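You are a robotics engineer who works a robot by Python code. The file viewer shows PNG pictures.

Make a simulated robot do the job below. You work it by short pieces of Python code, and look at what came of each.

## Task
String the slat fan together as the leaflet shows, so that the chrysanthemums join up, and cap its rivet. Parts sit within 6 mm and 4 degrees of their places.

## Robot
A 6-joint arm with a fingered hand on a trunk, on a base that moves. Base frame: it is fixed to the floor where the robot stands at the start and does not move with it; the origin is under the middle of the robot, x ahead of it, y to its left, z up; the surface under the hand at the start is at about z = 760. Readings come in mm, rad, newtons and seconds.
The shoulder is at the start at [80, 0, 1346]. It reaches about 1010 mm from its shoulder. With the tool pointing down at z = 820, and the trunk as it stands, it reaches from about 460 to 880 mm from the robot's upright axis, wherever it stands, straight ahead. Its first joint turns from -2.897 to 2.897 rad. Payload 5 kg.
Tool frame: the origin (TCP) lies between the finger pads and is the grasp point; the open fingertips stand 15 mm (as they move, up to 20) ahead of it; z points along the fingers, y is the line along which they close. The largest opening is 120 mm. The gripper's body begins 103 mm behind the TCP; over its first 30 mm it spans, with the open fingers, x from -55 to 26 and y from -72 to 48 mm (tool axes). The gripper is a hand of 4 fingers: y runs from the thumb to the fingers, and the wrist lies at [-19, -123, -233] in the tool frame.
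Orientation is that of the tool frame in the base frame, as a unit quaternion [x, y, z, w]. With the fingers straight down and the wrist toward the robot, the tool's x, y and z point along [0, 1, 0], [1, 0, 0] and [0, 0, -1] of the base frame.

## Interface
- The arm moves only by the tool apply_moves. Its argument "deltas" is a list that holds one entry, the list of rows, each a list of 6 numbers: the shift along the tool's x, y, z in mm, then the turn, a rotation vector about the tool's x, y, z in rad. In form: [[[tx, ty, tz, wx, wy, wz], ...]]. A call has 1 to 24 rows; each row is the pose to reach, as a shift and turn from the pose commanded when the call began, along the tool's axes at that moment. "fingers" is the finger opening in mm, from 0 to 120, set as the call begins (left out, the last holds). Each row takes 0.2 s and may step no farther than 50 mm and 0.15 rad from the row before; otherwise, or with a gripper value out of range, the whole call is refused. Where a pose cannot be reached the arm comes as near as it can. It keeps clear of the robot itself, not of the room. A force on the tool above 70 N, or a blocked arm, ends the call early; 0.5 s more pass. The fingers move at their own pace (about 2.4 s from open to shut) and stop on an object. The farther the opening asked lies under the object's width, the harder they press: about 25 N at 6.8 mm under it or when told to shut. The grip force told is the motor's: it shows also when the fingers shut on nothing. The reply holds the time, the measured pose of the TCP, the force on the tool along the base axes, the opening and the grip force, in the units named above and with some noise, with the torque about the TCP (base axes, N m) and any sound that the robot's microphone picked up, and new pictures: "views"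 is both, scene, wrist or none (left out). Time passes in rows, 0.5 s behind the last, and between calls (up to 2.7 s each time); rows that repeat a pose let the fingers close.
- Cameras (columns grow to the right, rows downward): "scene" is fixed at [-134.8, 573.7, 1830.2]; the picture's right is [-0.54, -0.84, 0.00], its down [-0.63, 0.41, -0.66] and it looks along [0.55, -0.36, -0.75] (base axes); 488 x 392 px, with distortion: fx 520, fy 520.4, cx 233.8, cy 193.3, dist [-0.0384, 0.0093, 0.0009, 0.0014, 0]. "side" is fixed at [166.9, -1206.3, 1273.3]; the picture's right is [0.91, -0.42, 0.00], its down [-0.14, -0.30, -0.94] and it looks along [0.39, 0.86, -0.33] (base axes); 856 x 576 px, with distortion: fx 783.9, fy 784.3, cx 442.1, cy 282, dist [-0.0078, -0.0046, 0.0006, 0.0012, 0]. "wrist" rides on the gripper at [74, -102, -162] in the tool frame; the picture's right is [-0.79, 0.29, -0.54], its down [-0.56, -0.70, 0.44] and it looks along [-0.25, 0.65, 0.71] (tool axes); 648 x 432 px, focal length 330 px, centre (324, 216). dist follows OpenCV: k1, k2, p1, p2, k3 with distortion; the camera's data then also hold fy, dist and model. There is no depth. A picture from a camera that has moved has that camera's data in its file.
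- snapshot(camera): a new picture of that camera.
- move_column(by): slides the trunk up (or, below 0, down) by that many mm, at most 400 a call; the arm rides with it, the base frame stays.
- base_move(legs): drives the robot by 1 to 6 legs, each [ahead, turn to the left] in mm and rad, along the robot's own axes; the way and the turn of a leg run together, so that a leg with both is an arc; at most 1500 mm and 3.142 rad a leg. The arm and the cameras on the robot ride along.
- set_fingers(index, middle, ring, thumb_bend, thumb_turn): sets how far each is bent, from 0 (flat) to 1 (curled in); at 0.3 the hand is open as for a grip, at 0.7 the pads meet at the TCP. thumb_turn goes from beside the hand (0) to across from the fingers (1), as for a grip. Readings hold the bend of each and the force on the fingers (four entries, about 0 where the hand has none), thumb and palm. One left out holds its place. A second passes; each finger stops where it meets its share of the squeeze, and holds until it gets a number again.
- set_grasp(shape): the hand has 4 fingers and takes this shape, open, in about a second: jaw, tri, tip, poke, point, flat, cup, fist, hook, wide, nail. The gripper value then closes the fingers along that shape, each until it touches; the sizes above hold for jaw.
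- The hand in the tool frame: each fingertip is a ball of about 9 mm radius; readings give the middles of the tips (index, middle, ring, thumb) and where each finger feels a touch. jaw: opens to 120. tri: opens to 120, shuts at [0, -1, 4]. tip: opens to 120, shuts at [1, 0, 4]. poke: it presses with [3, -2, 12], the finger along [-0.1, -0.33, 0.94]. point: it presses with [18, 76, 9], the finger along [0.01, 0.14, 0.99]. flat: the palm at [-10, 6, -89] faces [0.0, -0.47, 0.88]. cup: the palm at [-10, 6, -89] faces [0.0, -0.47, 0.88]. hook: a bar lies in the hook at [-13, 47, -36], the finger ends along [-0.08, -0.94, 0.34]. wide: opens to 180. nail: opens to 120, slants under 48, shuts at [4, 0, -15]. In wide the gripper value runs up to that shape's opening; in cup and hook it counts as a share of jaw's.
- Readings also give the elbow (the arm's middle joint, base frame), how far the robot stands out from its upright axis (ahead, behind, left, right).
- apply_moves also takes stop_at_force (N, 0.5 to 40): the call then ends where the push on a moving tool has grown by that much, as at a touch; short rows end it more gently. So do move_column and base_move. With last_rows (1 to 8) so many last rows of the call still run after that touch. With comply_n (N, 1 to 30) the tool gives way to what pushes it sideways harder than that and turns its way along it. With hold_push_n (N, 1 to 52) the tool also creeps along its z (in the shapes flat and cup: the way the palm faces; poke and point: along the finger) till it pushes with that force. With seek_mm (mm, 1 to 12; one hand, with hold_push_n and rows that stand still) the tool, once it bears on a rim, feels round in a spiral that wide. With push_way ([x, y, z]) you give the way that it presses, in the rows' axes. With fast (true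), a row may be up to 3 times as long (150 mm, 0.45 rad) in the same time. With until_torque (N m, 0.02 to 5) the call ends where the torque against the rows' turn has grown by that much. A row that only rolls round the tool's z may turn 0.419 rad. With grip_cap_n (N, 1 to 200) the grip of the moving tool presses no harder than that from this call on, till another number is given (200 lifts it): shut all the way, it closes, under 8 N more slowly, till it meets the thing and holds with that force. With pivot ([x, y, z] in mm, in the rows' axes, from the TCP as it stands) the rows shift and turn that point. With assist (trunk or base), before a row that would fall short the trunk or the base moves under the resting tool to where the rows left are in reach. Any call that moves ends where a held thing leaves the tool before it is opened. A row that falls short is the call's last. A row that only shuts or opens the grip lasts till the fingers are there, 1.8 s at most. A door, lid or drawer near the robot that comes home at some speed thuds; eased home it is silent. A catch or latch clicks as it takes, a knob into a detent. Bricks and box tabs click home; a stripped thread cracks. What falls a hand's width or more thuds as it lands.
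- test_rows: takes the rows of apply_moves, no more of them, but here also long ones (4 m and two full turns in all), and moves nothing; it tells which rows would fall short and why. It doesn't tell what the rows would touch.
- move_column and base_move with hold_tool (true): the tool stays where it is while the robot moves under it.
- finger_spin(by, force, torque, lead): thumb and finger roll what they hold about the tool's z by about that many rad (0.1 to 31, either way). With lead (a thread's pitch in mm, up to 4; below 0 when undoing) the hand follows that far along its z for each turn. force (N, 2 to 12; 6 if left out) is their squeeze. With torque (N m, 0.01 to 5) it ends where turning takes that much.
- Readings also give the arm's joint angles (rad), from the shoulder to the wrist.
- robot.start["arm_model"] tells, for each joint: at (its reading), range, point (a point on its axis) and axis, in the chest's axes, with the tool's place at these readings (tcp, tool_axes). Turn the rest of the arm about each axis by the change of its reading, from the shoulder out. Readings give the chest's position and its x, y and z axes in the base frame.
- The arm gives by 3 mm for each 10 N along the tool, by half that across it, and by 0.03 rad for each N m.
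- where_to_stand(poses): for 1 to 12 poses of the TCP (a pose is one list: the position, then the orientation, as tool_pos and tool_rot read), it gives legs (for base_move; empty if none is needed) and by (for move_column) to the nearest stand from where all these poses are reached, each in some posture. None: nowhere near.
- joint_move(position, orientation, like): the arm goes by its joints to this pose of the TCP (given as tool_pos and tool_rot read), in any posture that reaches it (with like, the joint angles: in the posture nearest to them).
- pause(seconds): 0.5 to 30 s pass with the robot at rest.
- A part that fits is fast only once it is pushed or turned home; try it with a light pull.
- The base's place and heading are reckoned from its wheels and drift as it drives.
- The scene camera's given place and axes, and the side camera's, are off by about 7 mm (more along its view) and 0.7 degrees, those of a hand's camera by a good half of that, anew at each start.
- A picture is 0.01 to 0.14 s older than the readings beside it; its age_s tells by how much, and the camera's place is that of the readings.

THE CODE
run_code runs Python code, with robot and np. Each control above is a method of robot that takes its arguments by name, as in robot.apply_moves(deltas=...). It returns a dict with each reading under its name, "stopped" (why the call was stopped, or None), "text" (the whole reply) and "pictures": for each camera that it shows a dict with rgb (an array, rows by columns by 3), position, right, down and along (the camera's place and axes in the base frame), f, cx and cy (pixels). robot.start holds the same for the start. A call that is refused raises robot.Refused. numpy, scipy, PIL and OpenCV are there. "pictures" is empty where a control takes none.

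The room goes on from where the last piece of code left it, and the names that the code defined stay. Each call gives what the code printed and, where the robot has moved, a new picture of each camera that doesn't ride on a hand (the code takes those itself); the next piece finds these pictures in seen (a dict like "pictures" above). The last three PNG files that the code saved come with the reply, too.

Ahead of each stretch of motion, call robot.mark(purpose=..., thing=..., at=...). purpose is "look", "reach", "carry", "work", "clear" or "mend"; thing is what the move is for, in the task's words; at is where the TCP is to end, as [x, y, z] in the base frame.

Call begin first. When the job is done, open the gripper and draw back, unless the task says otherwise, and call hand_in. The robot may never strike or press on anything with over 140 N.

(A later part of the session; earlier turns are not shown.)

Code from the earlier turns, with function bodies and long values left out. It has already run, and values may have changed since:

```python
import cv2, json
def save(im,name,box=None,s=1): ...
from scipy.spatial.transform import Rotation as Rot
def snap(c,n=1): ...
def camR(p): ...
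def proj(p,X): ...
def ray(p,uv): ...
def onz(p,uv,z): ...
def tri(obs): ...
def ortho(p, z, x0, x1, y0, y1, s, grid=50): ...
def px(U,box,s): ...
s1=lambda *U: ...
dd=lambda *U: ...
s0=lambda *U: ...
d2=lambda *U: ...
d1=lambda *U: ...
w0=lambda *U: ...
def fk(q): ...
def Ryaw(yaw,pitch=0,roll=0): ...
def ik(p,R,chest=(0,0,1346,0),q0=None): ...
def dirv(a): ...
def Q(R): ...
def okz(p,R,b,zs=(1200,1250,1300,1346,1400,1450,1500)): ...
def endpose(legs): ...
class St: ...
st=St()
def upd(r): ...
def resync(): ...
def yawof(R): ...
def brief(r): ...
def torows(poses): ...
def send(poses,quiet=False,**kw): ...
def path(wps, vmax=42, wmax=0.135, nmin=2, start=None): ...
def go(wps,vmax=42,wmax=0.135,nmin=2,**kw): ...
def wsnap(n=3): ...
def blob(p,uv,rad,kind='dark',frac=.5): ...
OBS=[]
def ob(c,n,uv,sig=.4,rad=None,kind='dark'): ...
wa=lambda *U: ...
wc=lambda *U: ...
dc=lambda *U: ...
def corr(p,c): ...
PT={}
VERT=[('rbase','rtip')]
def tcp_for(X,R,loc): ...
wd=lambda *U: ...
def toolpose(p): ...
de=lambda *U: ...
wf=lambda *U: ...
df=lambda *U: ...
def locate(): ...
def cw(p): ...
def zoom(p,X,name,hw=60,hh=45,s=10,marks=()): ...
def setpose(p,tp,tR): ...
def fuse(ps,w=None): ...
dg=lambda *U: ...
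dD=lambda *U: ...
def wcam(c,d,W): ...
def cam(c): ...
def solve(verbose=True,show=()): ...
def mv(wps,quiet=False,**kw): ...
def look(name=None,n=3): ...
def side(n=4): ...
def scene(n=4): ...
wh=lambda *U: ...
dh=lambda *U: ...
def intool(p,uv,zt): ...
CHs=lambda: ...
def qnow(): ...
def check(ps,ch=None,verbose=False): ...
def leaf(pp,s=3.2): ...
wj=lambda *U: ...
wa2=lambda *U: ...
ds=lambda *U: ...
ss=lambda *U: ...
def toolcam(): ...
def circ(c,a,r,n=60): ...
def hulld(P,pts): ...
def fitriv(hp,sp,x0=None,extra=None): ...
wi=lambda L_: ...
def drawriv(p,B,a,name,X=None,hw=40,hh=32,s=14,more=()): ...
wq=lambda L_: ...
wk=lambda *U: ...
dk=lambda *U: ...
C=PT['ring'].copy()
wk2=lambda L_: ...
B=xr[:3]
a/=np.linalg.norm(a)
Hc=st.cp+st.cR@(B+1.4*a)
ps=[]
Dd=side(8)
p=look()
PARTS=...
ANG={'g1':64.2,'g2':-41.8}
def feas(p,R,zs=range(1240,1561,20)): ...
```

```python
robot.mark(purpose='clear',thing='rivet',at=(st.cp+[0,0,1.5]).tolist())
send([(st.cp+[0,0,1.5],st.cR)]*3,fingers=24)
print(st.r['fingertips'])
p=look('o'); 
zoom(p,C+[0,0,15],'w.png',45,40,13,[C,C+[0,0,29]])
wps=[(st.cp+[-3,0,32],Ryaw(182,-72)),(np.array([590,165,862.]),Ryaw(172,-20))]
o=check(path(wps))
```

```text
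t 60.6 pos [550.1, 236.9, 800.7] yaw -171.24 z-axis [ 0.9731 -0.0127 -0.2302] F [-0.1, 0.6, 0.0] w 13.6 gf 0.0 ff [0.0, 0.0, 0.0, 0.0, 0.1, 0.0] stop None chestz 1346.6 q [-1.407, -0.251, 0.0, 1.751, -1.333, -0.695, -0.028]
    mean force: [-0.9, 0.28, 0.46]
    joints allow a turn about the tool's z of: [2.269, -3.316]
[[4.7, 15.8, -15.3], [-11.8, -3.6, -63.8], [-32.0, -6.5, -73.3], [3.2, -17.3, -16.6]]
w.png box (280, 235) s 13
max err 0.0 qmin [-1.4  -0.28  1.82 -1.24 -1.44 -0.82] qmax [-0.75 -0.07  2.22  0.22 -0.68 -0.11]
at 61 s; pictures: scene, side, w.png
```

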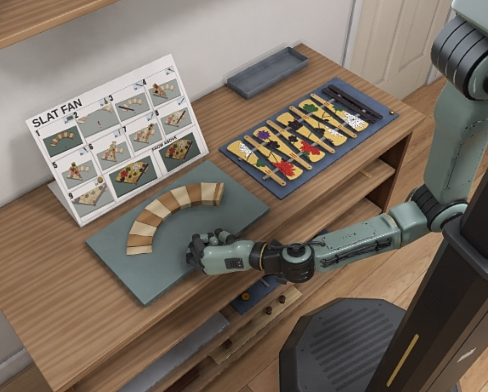

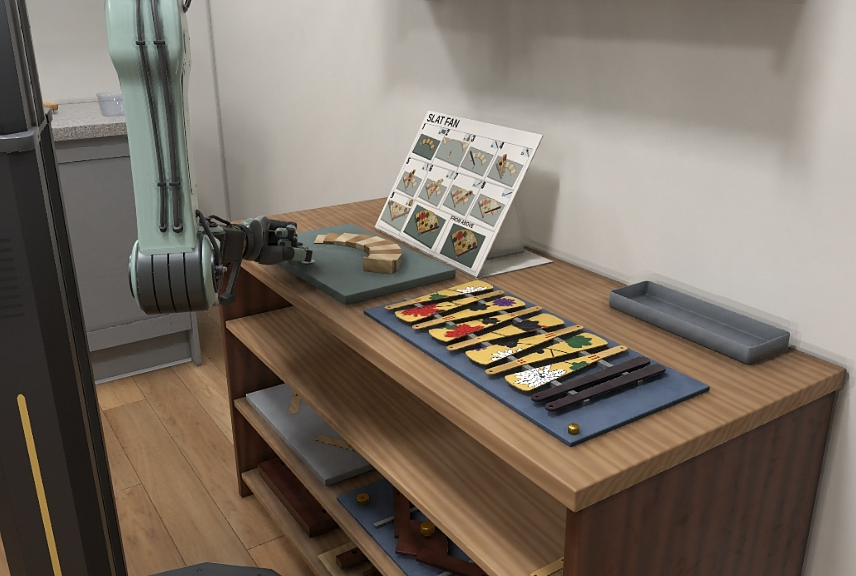

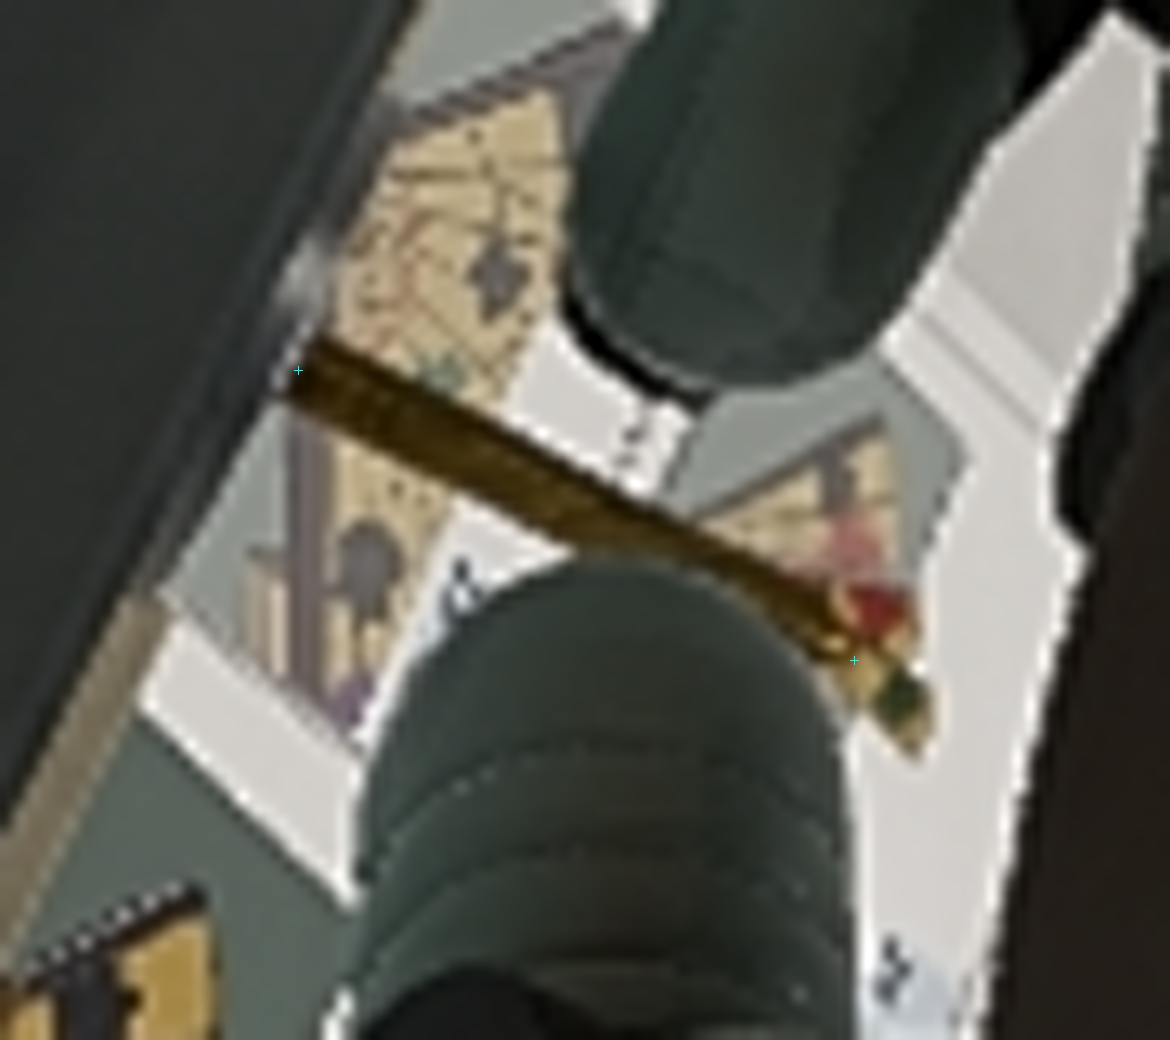

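```python
robot.mark(purpose='clear',thing='rivet',at=[590,165,862])
wps=[(st.cp+[-2,0,32],Ryaw(183,-73)),(np.array([590,165,862.]),Ryaw(172,-20))]
mv(wps)
p=look('p'); Dd=side(8); Sp=scene(8)
save(p['rgb'],'w0.png',None,2)
zoom(p,C+[0,0,12],'w.png',35,30,16,[C,C+[0,0,29.5]]); zoom(Dd,C+[0,0,15],'d.png',18,18,24,[C,C+[0,0,29.5]]);
```

```text
t 63.3 pos [590.6, 166.1, 863.0] yaw 172.01 z-axis [ 0.3359 -0.0512 -0.9405] F [0.8, 0.5, 1.3] w 24.6 gf 0.1 ff [0.0, 0.0, 0.0, 0.1, 0.0, 0.0] stop None chestz 1346.6 q [-0.747, -0.061, 0.0, 2.203, 0.216, -1.454, -0.82]
    joints allow a turn about the tool's z of: [2.269, -0.873]
   cmd [590. 165. 862.] read-cmd [0.6 1.1 1. ]
w.png box (201, 149) s 16
d.png box (289, 236) s 24
at 63 s; pictures: scene, side, w0.png, w.png, d.png
```

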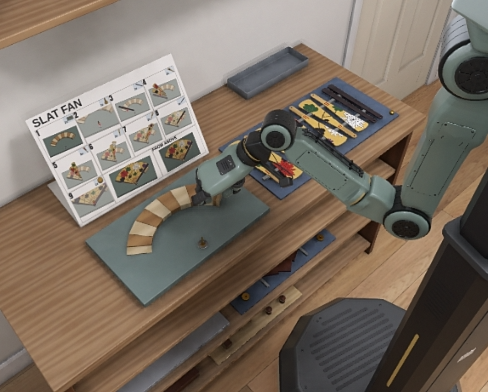

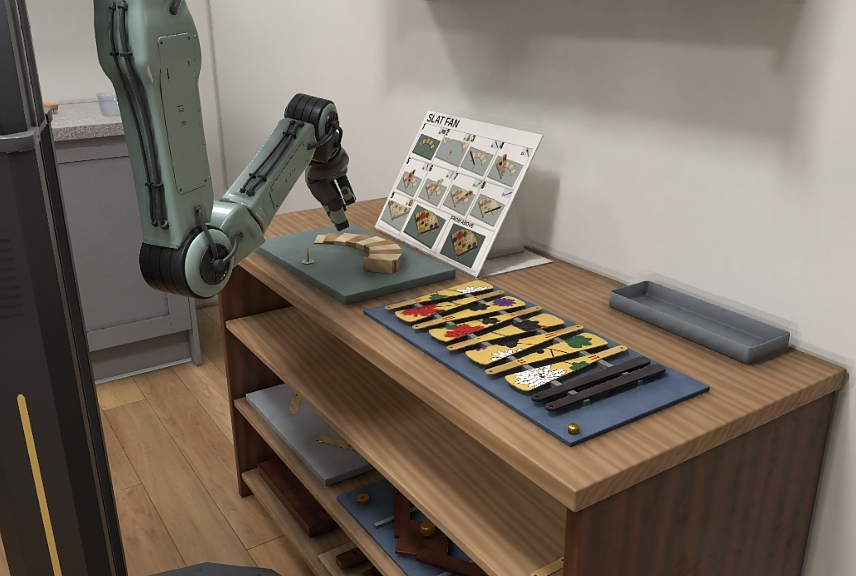

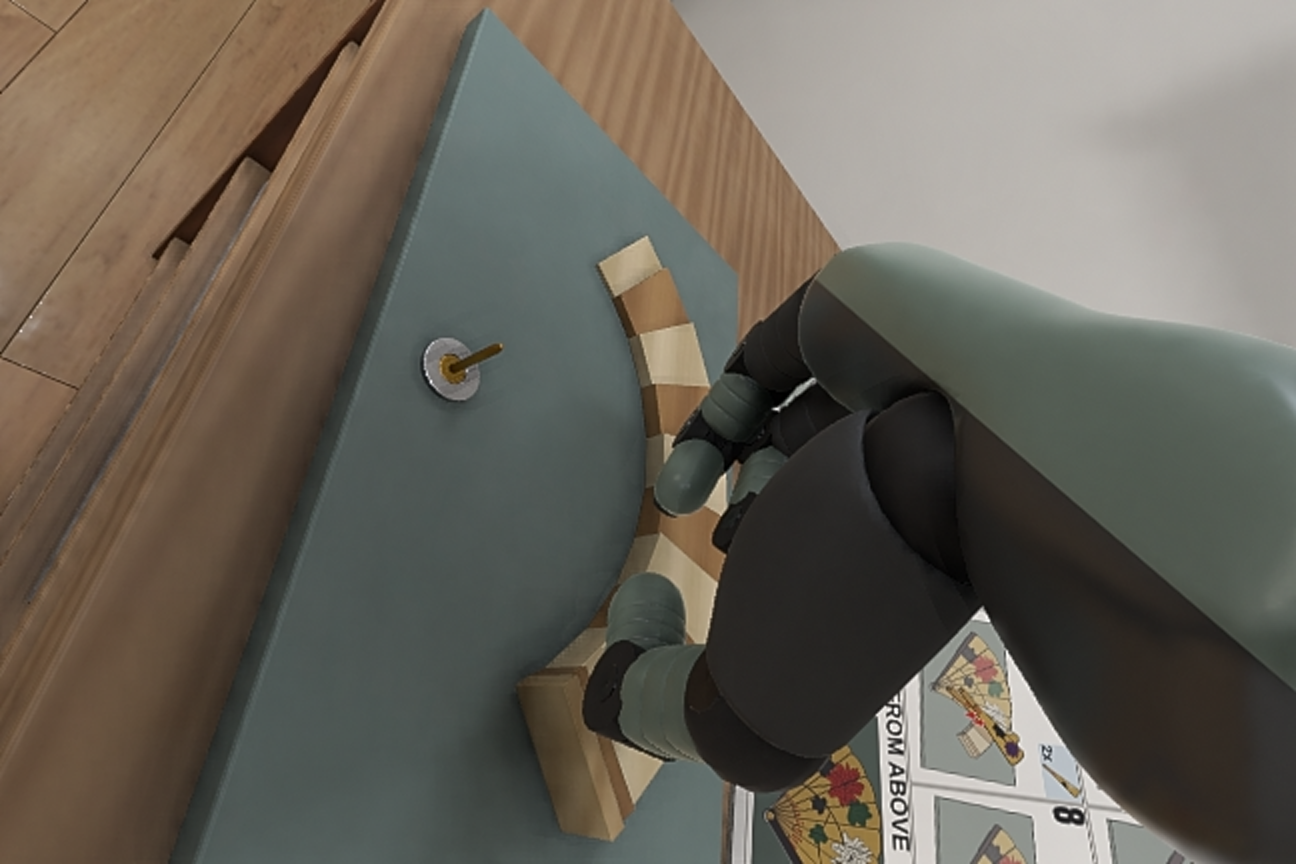

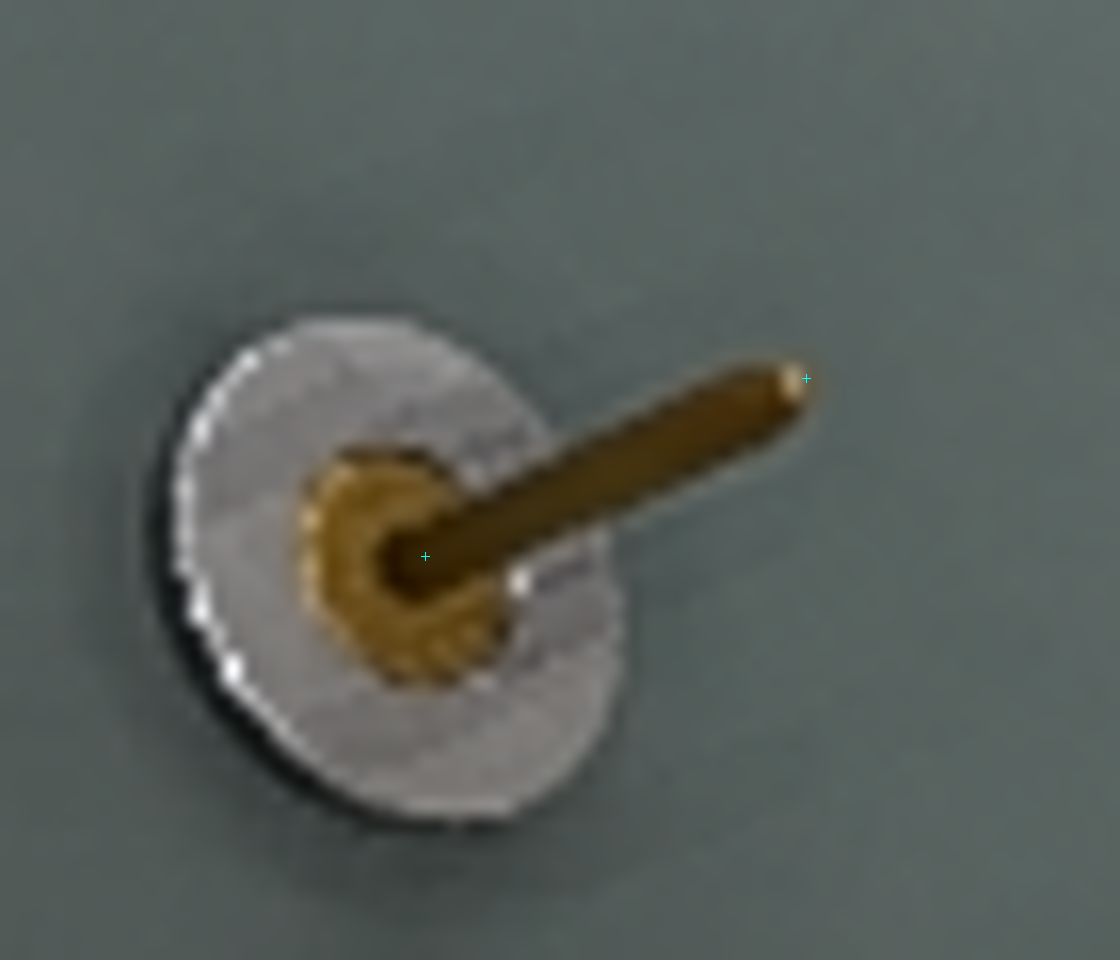

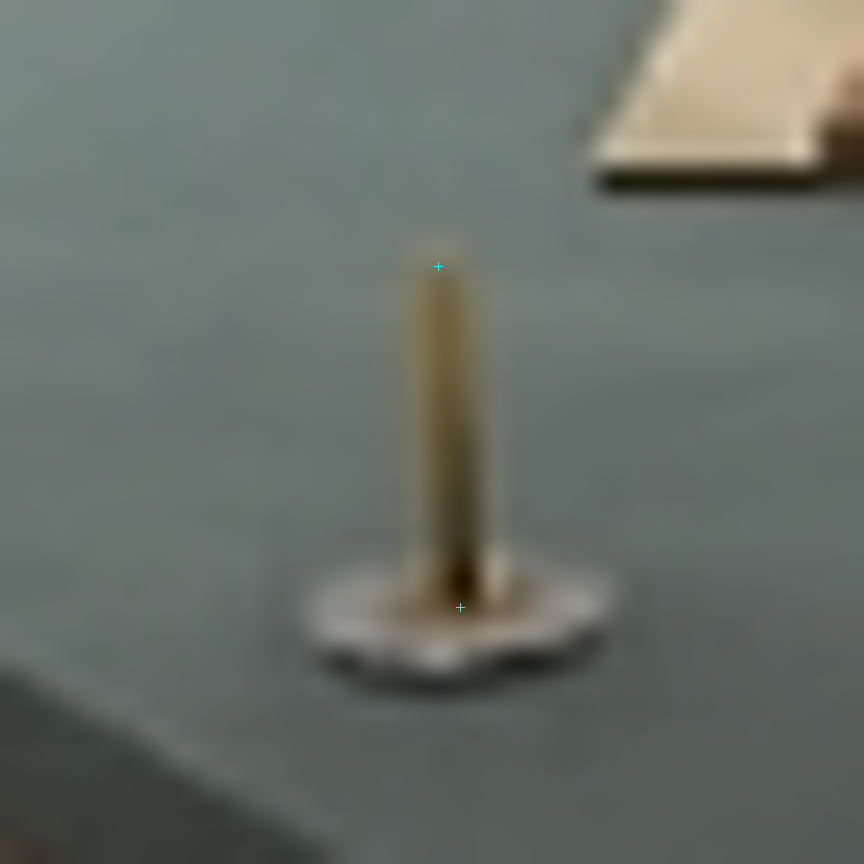

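```python
wp_=lambda *U:px(U,(201,149),16)
OBS[:]=[o for o in OBS if not(o[0]=='k' and o[1] in('si0',))]
ob('p','ring',wp_(402,568),.25); ob('p','pin',wp_(803,381),.3); ob('D','pin',px((438,257),(289,236),24),.4); ob('o','pin',px((850,652),(280,235),13),.5); ob('o','ring',px((298,366),(280,235),13),.8)
for n,u in dict(si0=(597,264),so0=(646,236),so1=(667,268),si1=(615,298),si2=(638,335),so2=(692,322),si3=(653,385),so3=(708,387),bNL=(487,8),si11=(579,677),so11=(613,840)).items(): ob('p',n,w0(*u),.7)
solve(False,show=('ring','pin','si0','si11','so11'))
C=PT['ring'].copy(); PIN=PT['pin'].copy(); print(PIN-C)
# guard axes from the picture above the rivet's first place
def edges(p,h,az,z,rs,half,dark):
    # side edges of a part in a picture: returns lateral offsets (left,right) at each radius
    u=dirv(az); v=dirv(az+90); out=[]
    for r_ in rs:
        t=np.arange(-half(r_)-4,half(r_)+4,.1); X=h+r_*u+t[:,None]*v; X=X[None]+np.linspace(-2,2,5)[:,None,None]*u; X[...,2]=z
        uv=proj(p,X).astype(np.float32); im=cv2.remap(p['rgb'].astype(np.float32),uv[...,0],uv[...,1],cv2.INTER_CUBIC).mean(0)
        f=im[:,0]-im[:,2]; g=np.gradient(cv2.GaussianBlur(f[None],(0,0),3)[0])
        out.append((r_,t[:80][np.argmax(g[:80])],t[-80:][np.argmin(g[-80:])]))
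    return np.array(out)
ghalf=lambda r_:7.8+2.9*r_/200
for nm in ('g1','g2'):
    for c in 'fg':
        e=edges(cam(c),PT[nm],8.9,779.7,[20,35,70,90,110,130,170,190],ghalf,True); print(nm,c,((e[:,1]+e[:,2])/2).round(1),(e[:,2]-e[:,1]).round(1))
```

```text
cost 90.0 n 295
{'W': array([ 1.4,  0.1, -4.3,  3.5,  0.6, -2.1]), 'S': array([ 6.4, -8.8,  5.4,  7.5,  8.8,  3. ]), 'D': array([-4.5,  2.5, -9. , 10.4, -4.2, -3.9])} sdW [0.6 0.6 0.5 1.9 1.6 1.4]
{'a': [0.2, -0.6, -0.8, -0.2, 0.1, 0.1], 'b': [-0.4, 0.3, -0.2, 0.4, 0.8, 0.3], 'c': [0.3, -0.3, -0.2, -0.4, 0.1, 0.3], 'd': [-0.2, 0.0, 1.3, 0.5, -0.4, 0.7], 'e': [-0.4, 0.0, 0.0, 0.0, 0.1, -0.1], 'f': [0.5, -0.2, -0.0, -0.2, -0.1, -1.3], 'g': [-0.1, 0.3, -0.1, 0.3, 0.0, -0.4], 'h': [-0.0, -0.1, -0.0, -0.0, -0.1, 0.2], 'j': [0.2, -0.2, -0.5, -1.2, 0.7, 0.4], 'k': [0.0, 0.3, -0.3, 0.1, 0.1, -0.0], 'o': [-0.1, 0.0, 0.1, -0.1, -0.1, 0.0], 'p': [0.0, 0.0, 0.8, 2.3, -0.7, 0.3]}
pin [540.2 237.5 812.9] [0.5 0.6 0.6] [('p', [-0.0, 0.1]), ('D', [0.2, 0.2]), ('o', [0.3, -0.2])]
ring [539.4 236.3 783.5] [0.5 0.6 0.5] [('j', [0.1, 0.1]), ('S', [0.2, 0.1]), ('k', [0.1, -0.1]), ('D', [-0.1, 0.0]), ('p', [0.0, -0.0]), ('o', [-0.6, 0.3])]
si0 [585.3 352.6 783.3] [0.8 1.1 0.9] [('j', [-0.1, 0.0]), ('S', [0.2, 0.7]), ('D', [0.4, -0.1]), ('p', [0.3, -0.1])]
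si11 [620.9 140.3 809.1] [0.6 0.6 0.8] [('a', [-0.3, -0.3]), ('D', [-0.4, -0.6]), ('j', [0.5, -1.0]), ('p', [-6.8, 2.9])]
so11 [664.8  99.  809. ] [0.6 0.5 0.8] [('a', [0.2, 0.1]), ('D', [-0.1, 0.1]), ('p', [0.4, -0.4])]
[ 0.79021689  1.20870083 29.38677026]
g1 f [0.  0.  0.2 0.2 0.3 0.4 0.4 0.4] [16.2 16.1 17.  17.6 18.3 19.1 20.5 21.4]
g1 g [0.3 0.1 0.2 0.3 0.4 0.3 0.6 0.5] [16.6 16.1 16.9 17.6 18.3 19.1 20.8 21.4]
g2 f [0.1 0.1 0.2 0.3 0.4 0.4 0.5 0.5] [16.4 16.4 17.1 17.8 18.8 19.2 20.6 21.6]
g2 g [0.3 0.2 0.3 0.2 0.8 0.4 0.5 0.6] [16.5 16.3 16.8 17.5 19.1 19.1 20.6 21.4]
at 63 s; pictures: none, as the robot has not moved
```

```python
OBS[:]=[o for o in OBS if not(o[0]=='p' and o[1]=='si11')]
VERT.append(('ring','pin'))
solve(False,show=('ring','pin','g1','g2','h1'))
C=PT['ring'].copy(); PIN=PT['pin'].copy()
NAIL=np.array([3.8,-0.9,-6.5]); ROLL=-1.5
def grip_pose(hole,az,r_,znail,left=0,pitch=0):
    R=Ryaw(az+180,pitch,ROLL); X=np.array(hole,float)+r_*dirv(az)+left*dirv(az+90); X[2]=znail
    return X-R@NAIL,R
Pg,Rg=grip_pose(PT['g1'],9.05,100,778.7,4.15)
wps=[(np.array([690,-140,845.]),Ryaw(174,-16)),(Pg+[-4,25,32],Ryaw(186,-4,ROLL)),(Pg+[0,0,8],Rg)]
o=check(path(wps),verbose=True)
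print(robot.test_rows(deltas=[torows(path(wps))])['text'])
```

```text
cost 70.7 n 295
{'W': array([ 1.5,  0. , -4.2,  4. ,  0.6, -2.2]), 'S': array([ 6.1, -8.6,  5.4,  7.4,  8.5,  2.7]), 'D': array([-4.7,  2.3, -9.2, 10.6, -4.4, -4.1])} sdW [0.6 0.6 0.5 1.9 1.6 1.4]
{'a': [0.3, -0.8, -0.7, 0.1, 0.1, 0.6], 'b': [-0.4, 0.3, -0.2, 0.3, 0.7, 0.3], 'c': [0.3, -0.3, -0.2, -0.4, 0.1, 0.3], 'd': [-0.2, 0.0, 1.3, 0.5, -0.4, 0.7], 'e': [-0.4, 0.0, 0.0, 0.0, 0.1, -0.1], 'f': [0.5, -0.2, -0.0, -0.2, -0.1, -1.3], 'g': [-0.1, 0.3, -0.1, 0.4, -0.0, -0.4], 'h': [-0.0, -0.1, -0.0, -0.0, -0.1, 0.3], 'j': [0.2, -0.1, -0.5, -1.0, 0.9, 0.2], 'k': [-0.0, 0.4, -0.5, 0.1, 0.1, -0.2], 'o': [-0.1, -0.2, 0.4, 0.0, 0.0, 0.0], 'p': [0.1, 0.2, 0.6, 2.3, -1.2, 0.5]}
g1 [ 659.  -432.6  779.9] [0.4 0.4 0.5] [('S', [0.1, 0.3]), ('D', [0.1, 0.1]), ('c', [0.0, 0.0]), ('d', [0.2, -0.1]), ('f', [-0.1, -0.2]), ('g', [-0.2, 0.1])]
g2 [ 662.2 -461.8  779.9] [0.4 0.4 0.5] [('S', [-0.3, 0.2]), ('D', [0.0, -0.1]), ('c', [0.1, 0.0]), ('d', [0.0, -0.1]), ('f', [-0.2, -0.2]), ('g', [0.0, 0.1])]
h1 [ 624.7 -242.2  778.4] [0.6 0.8 0.5] [('S', [-0.1, -0.2]), ('D', [-0.1, 0.1])]
pin [539.7 236.7 813.5] [0.5 0.6 0.6] [('p', [-0.5, 0.2]), ('D', [-0.0, 0.0]), ('o', [0.7, 0.5])]
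ring [539.7 236.6 783.3] [0.5 0.5 0.5] [('j', [0.1, -0.1]), ('S', [0.1, 0.1]), ('k', [0.1, -0.1]), ('D', [-0.0, 0.1]), ('p', [0.1, -0.0]), ('o', [-1.3, -0.7])]
[[-0.7  -0.08  2.22  0.25 -1.46 -0.86  0.  ]
 [-0.59 -0.09  2.23  0.32 -1.49 -0.95  0.  ]
 [-0.46 -0.1   2.24  0.41 -1.53 -1.05  0.  ]
 [-0.33 -0.1   2.23  0.48 -1.59 -1.15  0.  ]
 [-0.19 -0.08  2.21  0.55 -1.65 -1.25  0.  ]
 [-0.07 -0.05  2.17  0.61 -1.7  -1.34  0.  ]
 [ 0.04 -0.02  2.12  0.66 -1.76 -1.42  0.  ]
 [ 0.14  0.03  2.06  0.7  -1.81 -1.5   0.  ]
 [ 0.23  0.08  1.99  0.72 -1.87 -1.57  0.  ]
 [ 0.31  0.16  1.88  0.74 -1.93 -1.65  0.  ]
 [ 0.37  0.24  1.76  0.75 -1.99 -1.73  0.  ]
 [ 0.43  0.32  1.63  0.74 -2.01 -1.81  4.43]
 [ 0.47  0.4   1.48  0.71 -2.01 -1.9  10.14]
 [ 0.51  0.51  1.28  0.67 -2.01 -2.01 11.13]
 [ 0.54  0.64  1.03  0.61 -2.01 -2.13  3.41]
 [ 0.55  0.76  0.75  0.53 -1.95 -2.25  0.  ]
 [ 0.55  0.86  0.52  0.48 -1.86 -2.33  0.  ]]
max err 11.1 qmin [-0.7  -0.1   0.52  0.25 -2.01 -2.33] qmax [ 0.55  0.86  2.24  0.75 -1.46 -0.86]
would fall short: row 12, 13, 14, 15, 16, 17 (row 12: joint 5 at its end (1 is at the shoulder); short by 10.0 mm and 0.017 rad; another posture of the arm reaches the last pose; with assist the robot looks for a place from which the rows are in reach)
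fingertips at the last pose, as now bent (base frame): [[754.0, -390.0, 796.0], [773.0, -414.0, 836.0], [795.0, -415.0, 846.0], [761.0, -433.0, 796.0]]
at 63 s; pictures: scene, side
```

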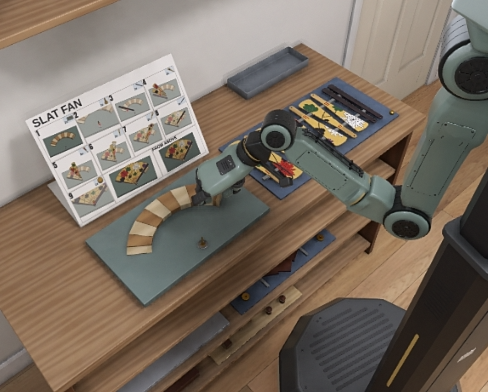

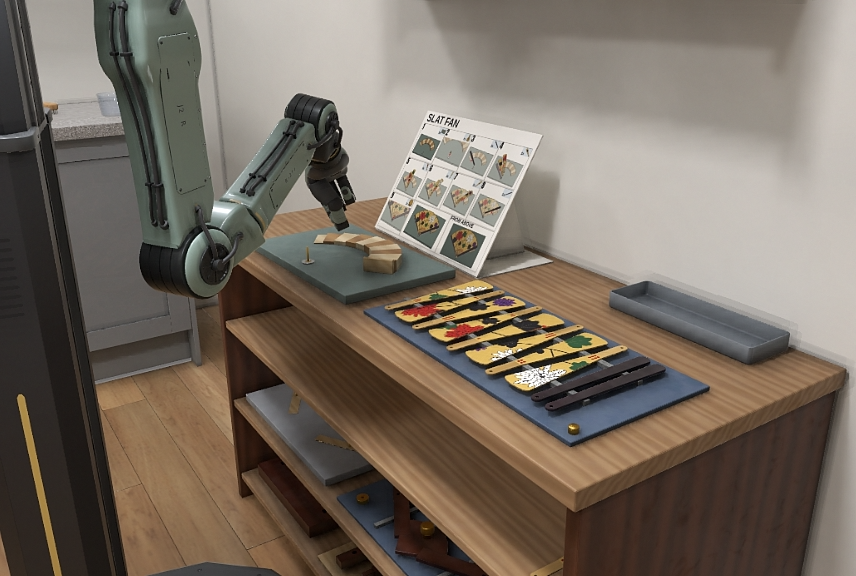

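```python
wps=[(np.array([700,-200,840.]),Ryaw(170,-20)),(Pg+[-2,18,30],Ryaw(184,-8,ROLL)),(Pg+[0,0,8],Rg)]
ps=path(wps); o=check(ps)
t=robot.test_rows(deltas=[torows(ps)])['text']; print(t)
if 'fall short' not in t:
    robot.mark(purpose='reach',thing='first guard',at=Pg.tolist())
    mv(wps,fingers=20)
    print(st.r['fingertips'])
    p=look('q'); save(p['rgb'],'w0.png',None,2)
    zoom(p,Pg+[0,0,7],'w.png',60,55,9,[Pg+Rg@NAIL])
```

```text
max err 0.0 qmin [-0.7  -0.13  0.52  0.25 -1.99 -2.33] qmax [ 0.58  0.86  2.26  0.76 -1.45 -0.86]
every row is in reach
fingertips at the last pose, as now bent (base frame): [[754.0, -390.0, 796.0], [773.0, -414.0, 836.0], [795.0, -415.0, 846.0], [761.0, -433.0, 796.0]]
t 67.4 pos [760.1, -410.0, 781.3] yaw -170.71 z-axis [-0.0084  0.0294 -0.9995] F [-0.6, -1.0, -0.2] w 20.3 gf 0.2 ff [0.1, 0.1, 0.0, 0.0, 0.1, 0.0] stop None chestz 1345.5 q [0.555, 0.874, 0.0, 0.499, 0.478, -1.859, -2.334]
    joints allow a turn about the tool's z of: [4.887, 0.0]
   cmd [ 760.7 -411.1  780.2] read-cmd [-0.6  1.1  1.1]
[[3.9, 20.5, -14.9], [-11.2, -4.8, -54.8], [-32.8, -8.0, -65.3], [3.3, -20.7, -16.0]]
w.png box (261, 229) s 9
at 67 s; pictures: scene, side, w0.png, w.png
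```

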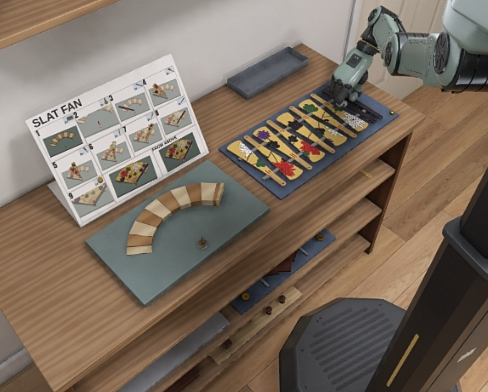

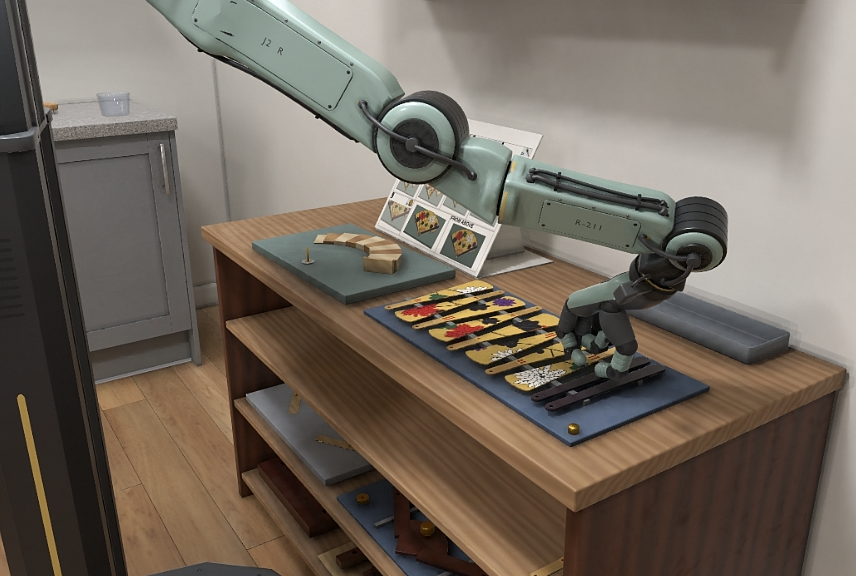

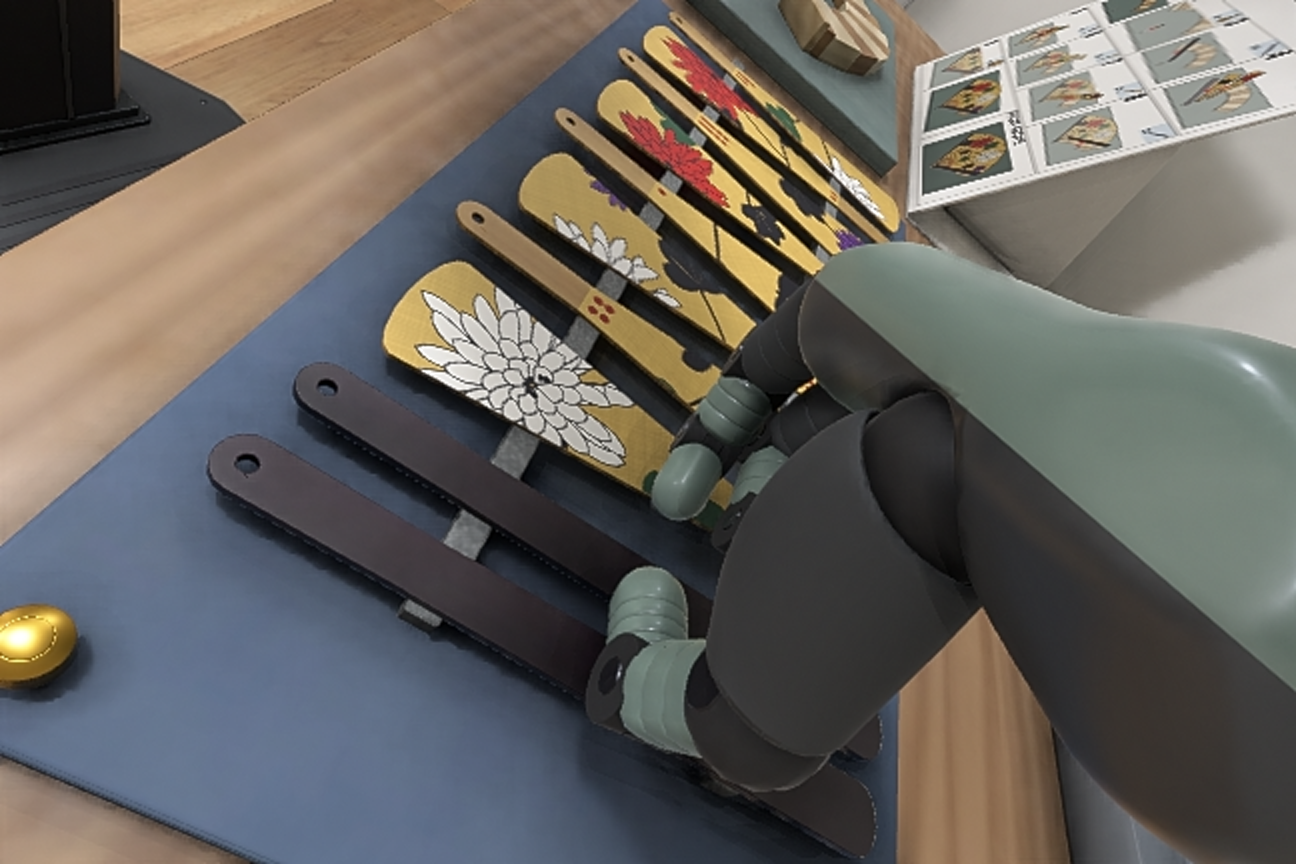

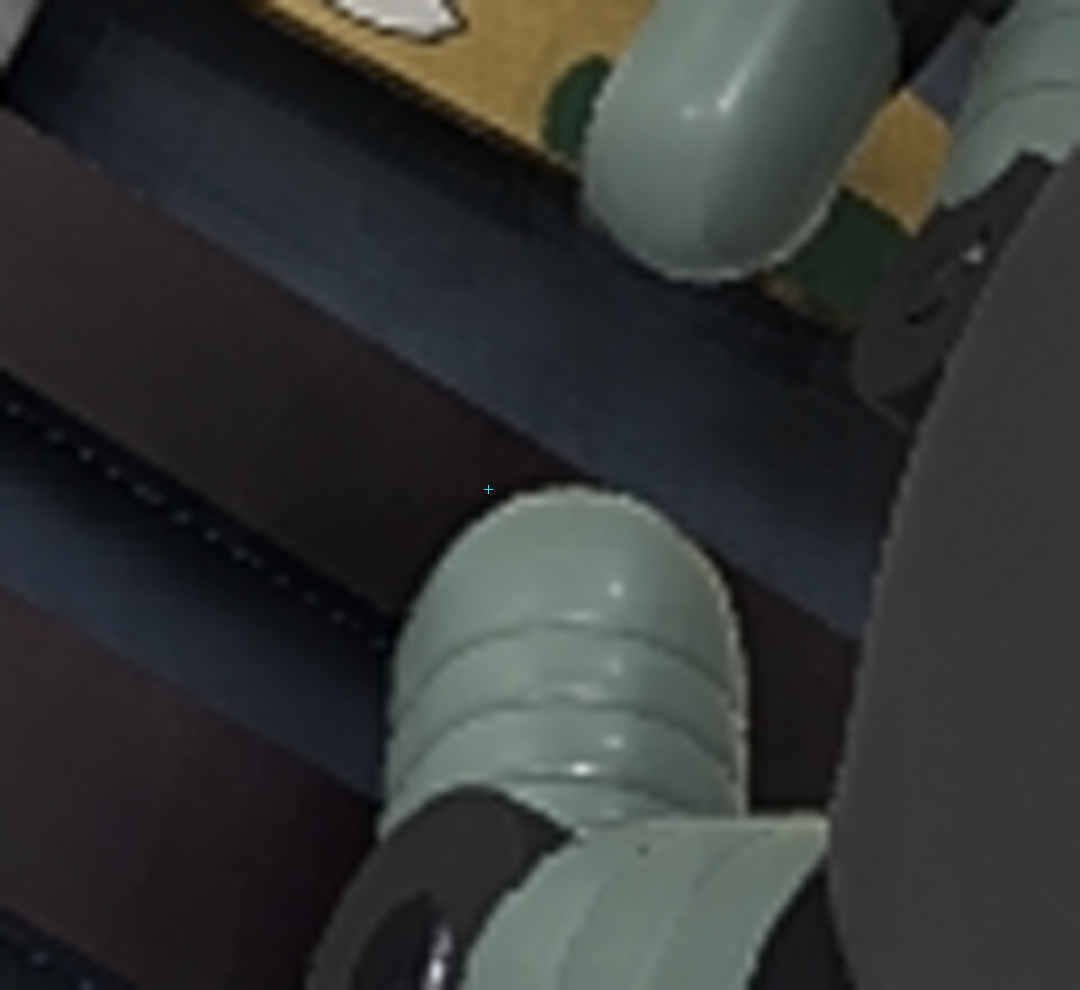

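```python
ob('q','g1',w0(326,387),.35); ob('q','g2',w0(247,463),.35)
ob('q','h4',w0(479,218),.25,4.5); ob('q','h1',w0(571,121),.3,3); ob('q','h8',w0(631,59),.4,2.3); ob('q','d1',w0(662,192),.4,2.5,'red')
solve(False,show=('g1','g2','h4','h1','h8','d1','ring','pin'))
q=cam('q'); print('pose-cmd',q['P']-st.cp,np.degrees(Rot.from_matrix(q['RR']@st.cR.T).as_rotvec()))
e=edges(q,PT['g1'],9.05,779.8,[15,25,35,65,75,85],ghalf,True); print(e)
save(ortho(q,779.8,640,800,-480,-370,7,10),'o.png')
```

```text
cost 77.6 n 307
{'W': array([ 1.7,  0.8, -4.4,  0.5,  1. , -2.2]), 'S': array([ 6.8, -9.1,  4.2,  7.8,  9.3,  2.9]), 'D': array([-4.6,  2.6, -9.2, 10.3, -4.3, -4. ])} sdW [0.5 0.5 0.5 1.6 1.5 1.3]
{'a': [0.0, -0.6, -0.7, 0.2, 0.6, -0.9], 'b': [-0.4, 0.4, -0.4, 0.5, 0.9, -0.2], 'c': [0.1, -0.3, -0.1, -0.1, 0.1, 0.6], 'd': [-0.1, 0.0, 1.4, 0.8, -0.3, 0.8], 'e': [-0.3, 0.0, 0.0, -0.0, 0.1, -0.1], 'f': [0.5, -0.2, -0.1, -0.2, -0.1, -1.3], 'g': [-0.1, 0.2, -0.2, 0.1, 0.2, -0.4], 'h': [-0.1, -0.1, -0.1, -0.2, 0.1, 0.3], 'j': [0.2, -0.1, -0.7, -1.5, 1.1, -0.0], 'k': [-0.0, 0.4, -0.5, 0.3, 0.1, -0.3], 'o': [-0.1, -0.2, 0.4, 0.0, 0.0, 0.0], 'p': [0.1, 0.2, 0.5, 2.1, -1.4, 0.1], 'q': [0.0, 0.1, 0.5, 1.7, 0.8, 1.5]}
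d1 [ 677.5 -231.2  778.3] [0.4 0.4 0.5] [('S', [0.1, 0.3]), ('D', [-0.3, 0.1]), ('b', [0.0, -0.0]), ('q', [-0.0, 0.1])]
g1 [ 658.8 -432.8  780.1] [0.3 0.3 0.5] [('S', [0.4, 0.3]), ('D', [-0.0, 0.1]), ('c', [0.1, 0.0]), ('d', [0.3, -0.0]), ('f', [-0.0, -0.1]), ('g', [-0.2, 0.1]), ('q', [0.3, 0.1])]
g2 [ 662.1 -462.   780.1] [0.3 0.3 0.5] [('S', [-0.1, 0.2]), ('D', [-0.1, -0.1]), ('c', [0.0, 0.0]), ('d', [-0.0, -0.1]), ('f', [-0.2, -0.3]), ('g', [-0.0, 0.0]), ('q', [-0.1, 0.1])]
h1 [ 625.3 -242.1  778.2] [0.4 0.6 0.5] [('S', [-0.2, -0.3]), ('D', [0.2, 0.1]), ('q', [-0.0, -0.3])]
h4 [ 641.  -338.1  778.3] [0.3 0.5 0.5] [('S', [-0.2, 0.1]), ('D', [0.0, 0.0]), ('q', [-0.1, 0.0])]
h8 [ 610.  -146.9  778.3] [0.4 0.4 0.5] [('S', [0.0, -0.2]), ('D', [0.2, 0.3]), ('b', [-0.0, -0.0]), ('q', [0.1, -0.3])]
pin [539.7 236.6 813.6] [0.5 0.5 0.5] [('p', [-0.5, 0.2]), ('D', [-0.0, 0.0]), ('o', [0.7, 0.5])]
ring [539.7 236.5 783.5] [0.5 0.5 0.5] [('j', [0.2, -0.1]), ('S', [0.3, 0.0]), ('k', [0.1, -0.1]), ('D', [-0.0, 0.0]), ('p', [0.1, -0.0]), ('o', [-1.3, -0.7])]
pose-cmd [-0.03333785  0.98403518  1.12738592] [0.25973409 0.17052958 0.2001951 ]
[[15.     -8.1175  8.5825]
 [25.     -7.9625  8.5375]
 [35.     -7.8075  8.4925]
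 [65.     -8.0425  8.9575]
 [75.     -8.1875  8.9125]
 [85.     -8.3325  9.1675]]
at 67 s; pictures: o.png
```

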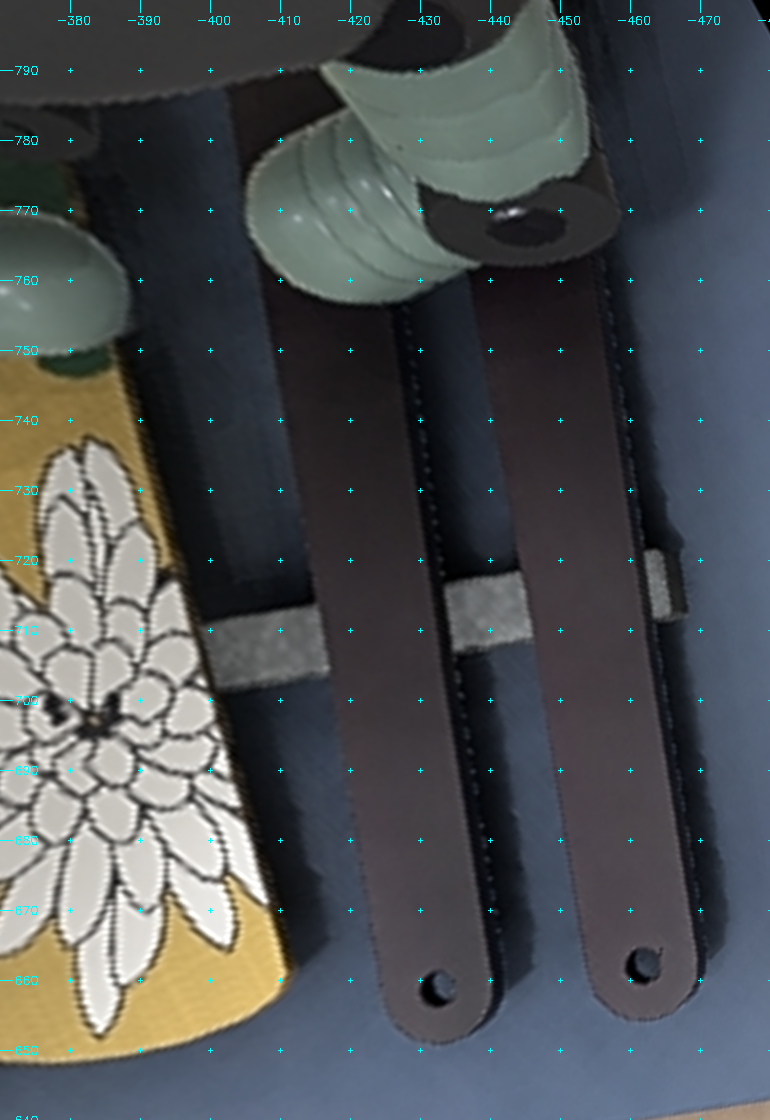

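```python
st.cp=q['P'].copy(); st.cR=q['RR'].copy()
Rg=Ryaw(189.1,0,ROLL)
X=PT['g1']+100*dirv(9.05)-9.4*dirv(99.05); X[2]=779.1
Pg=X-Rg@np.array([3.3,-15.3,-7.0]); print(Pg,st.cp)
robot.mark(purpose='reach',thing='first guard',at=Pg.tolist())
send([(Pg+[0,0,z],Rg) for z in (5,2.2,0.8,0,0)])
print(st.r['fingertips'])
```

```text
[ 759.79932526 -410.55103022  772.50290603] [ 760.68350679 -410.10512418  781.35317256]
t 68.6 pos [759.3, -412.0, 771.8] yaw -171.17 z-axis [-0.0037  0.0218 -0.9998] F [-1.2, -0.7, 1.9] w 20.5 gf 0.2 ff [0.0, 0.0, 0.0, 0.0, 2.5, 0.0] stop None chestz 1345.5 q [0.555, 0.881, 0.0, 0.464, 0.469, -1.822, -2.344]
    touch: [-, -, -, [-1.9, -13.1, -6.7]]
    joints allow a turn about the tool's z of: [4.887, 0.0]
[[3.9, 20.5, -14.9], [-11.2, -4.8, -54.8], [-32.8, -8.0, -65.3], [3.2, -20.1, -17.2]]
at 69 s; pictures: scene, side
```

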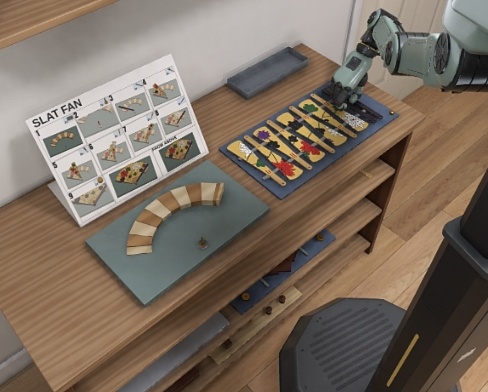

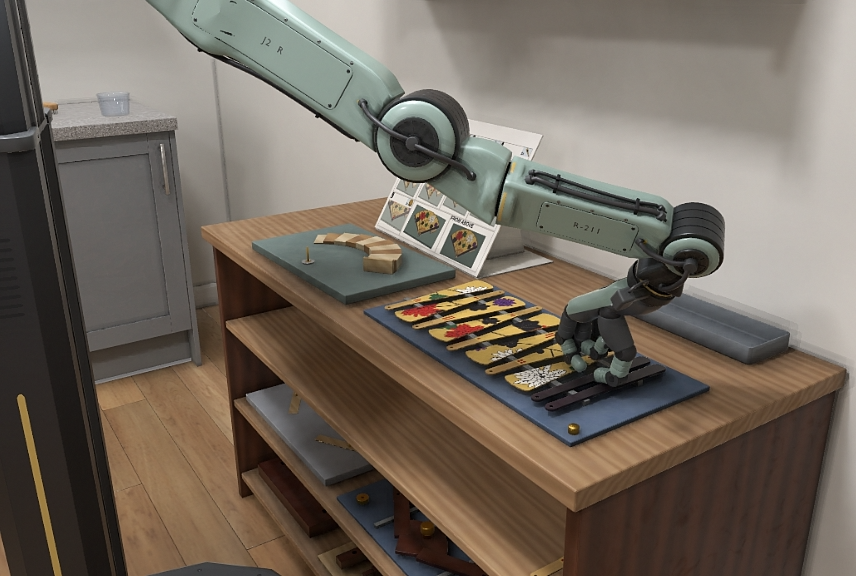

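```python
ROLL=0; Rg=Ryaw(189.1)
X=PT['g1']+100*dirv(9.05)-9.6*dirv(99.05); X[2]=780.1-1.6
Pg2=X-Rg@np.array([3.3,-13.1,-5.7]); print(Pg2,st.cp)
robot.mark(purpose='mend',thing='first guard',at=Pg2.tolist())
send([(st.cp+[0,0,2.8],st.cR),(Pg2+[0,0,2.8],Rg),(Pg2+[0,0,2.4],Rg),(Pg2+[0,0,0.8],Rg),(Pg2,Rg),(Pg2,Rg)])
print(st.r['fingertips'])
```

```text
[ 760.20688373 -413.09660631  772.8       ] [ 759.79932526 -410.55103022  772.50290603]
t 70.1 pos [760.2, -414.0, 771.5] yaw -171.05 z-axis [ 0.0023 -0.0038 -1.    ] F [-0.9, 0.9, 1.2] w 20.2 gf 0.1 ff [0.0, 0.0, 0.0, 0.0, 1.7, 0.0] stop None chestz 1345.5 q [0.552, 0.853, 0.0, 0.529, 0.459, -1.838, -2.33]
    touch: [-, -, -, [3.2, -22.3, -7.0]]
    joints allow a turn about the tool's z of: [4.887, -0.175]
[[3.9, 20.5, -14.9], [-11.2, -4.8, -54.8], [-32.8, -8.0, -65.3], [3.4, -19.9, -16.2]]
at 70 s; pictures: scene, side
```

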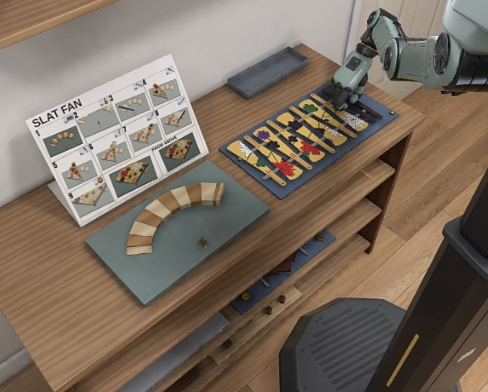

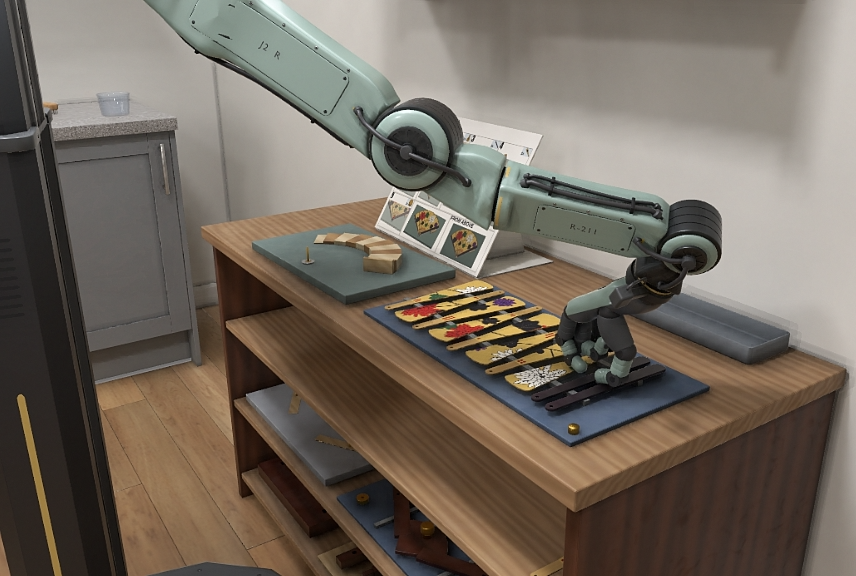

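```python
robot.mark(purpose='reach',thing='first guard',at=st.cp.tolist())
send([(st.cp+[0,0,z],st.cR) for z in (0.3,0.3,0.2,0,-0.3,-0.5,-0.6,-0.6)],fingers=0,grip_cap_n=4)
print(st.r['fingertips'])
p=look(); save(p['rgb'],'w0.png',(80,150,420,400),4)
```

```text
t 72.2 pos [760.5, -414.6, 772.9] yaw -171.17 z-axis [ 3.e-04 -4.e-03 -1.e+00] F [-0.3, -0.2, 0.6] w 9.8 gf 4.4 ff [4.4, 0.0, 0.0, 0.0, 4.3, 0.0] stop None chestz 1345.5 q [0.552, 0.855, 0.0, 0.524, 0.459, -1.834, -2.332]
    touch: [[-0.5, 6.8, -5.5], -, -, [-1.9, -11.5, -6.8]]
    joints allow a turn about the tool's z of: [4.887, -0.175]
[[5.0, 12.6, -13.7], [-11.6, -3.5, -65.1], [-32.5, -6.7, -74.1], [1.8, -18.5, -15.8]]
at 72 s; pictures: scene, side, w0.png
```

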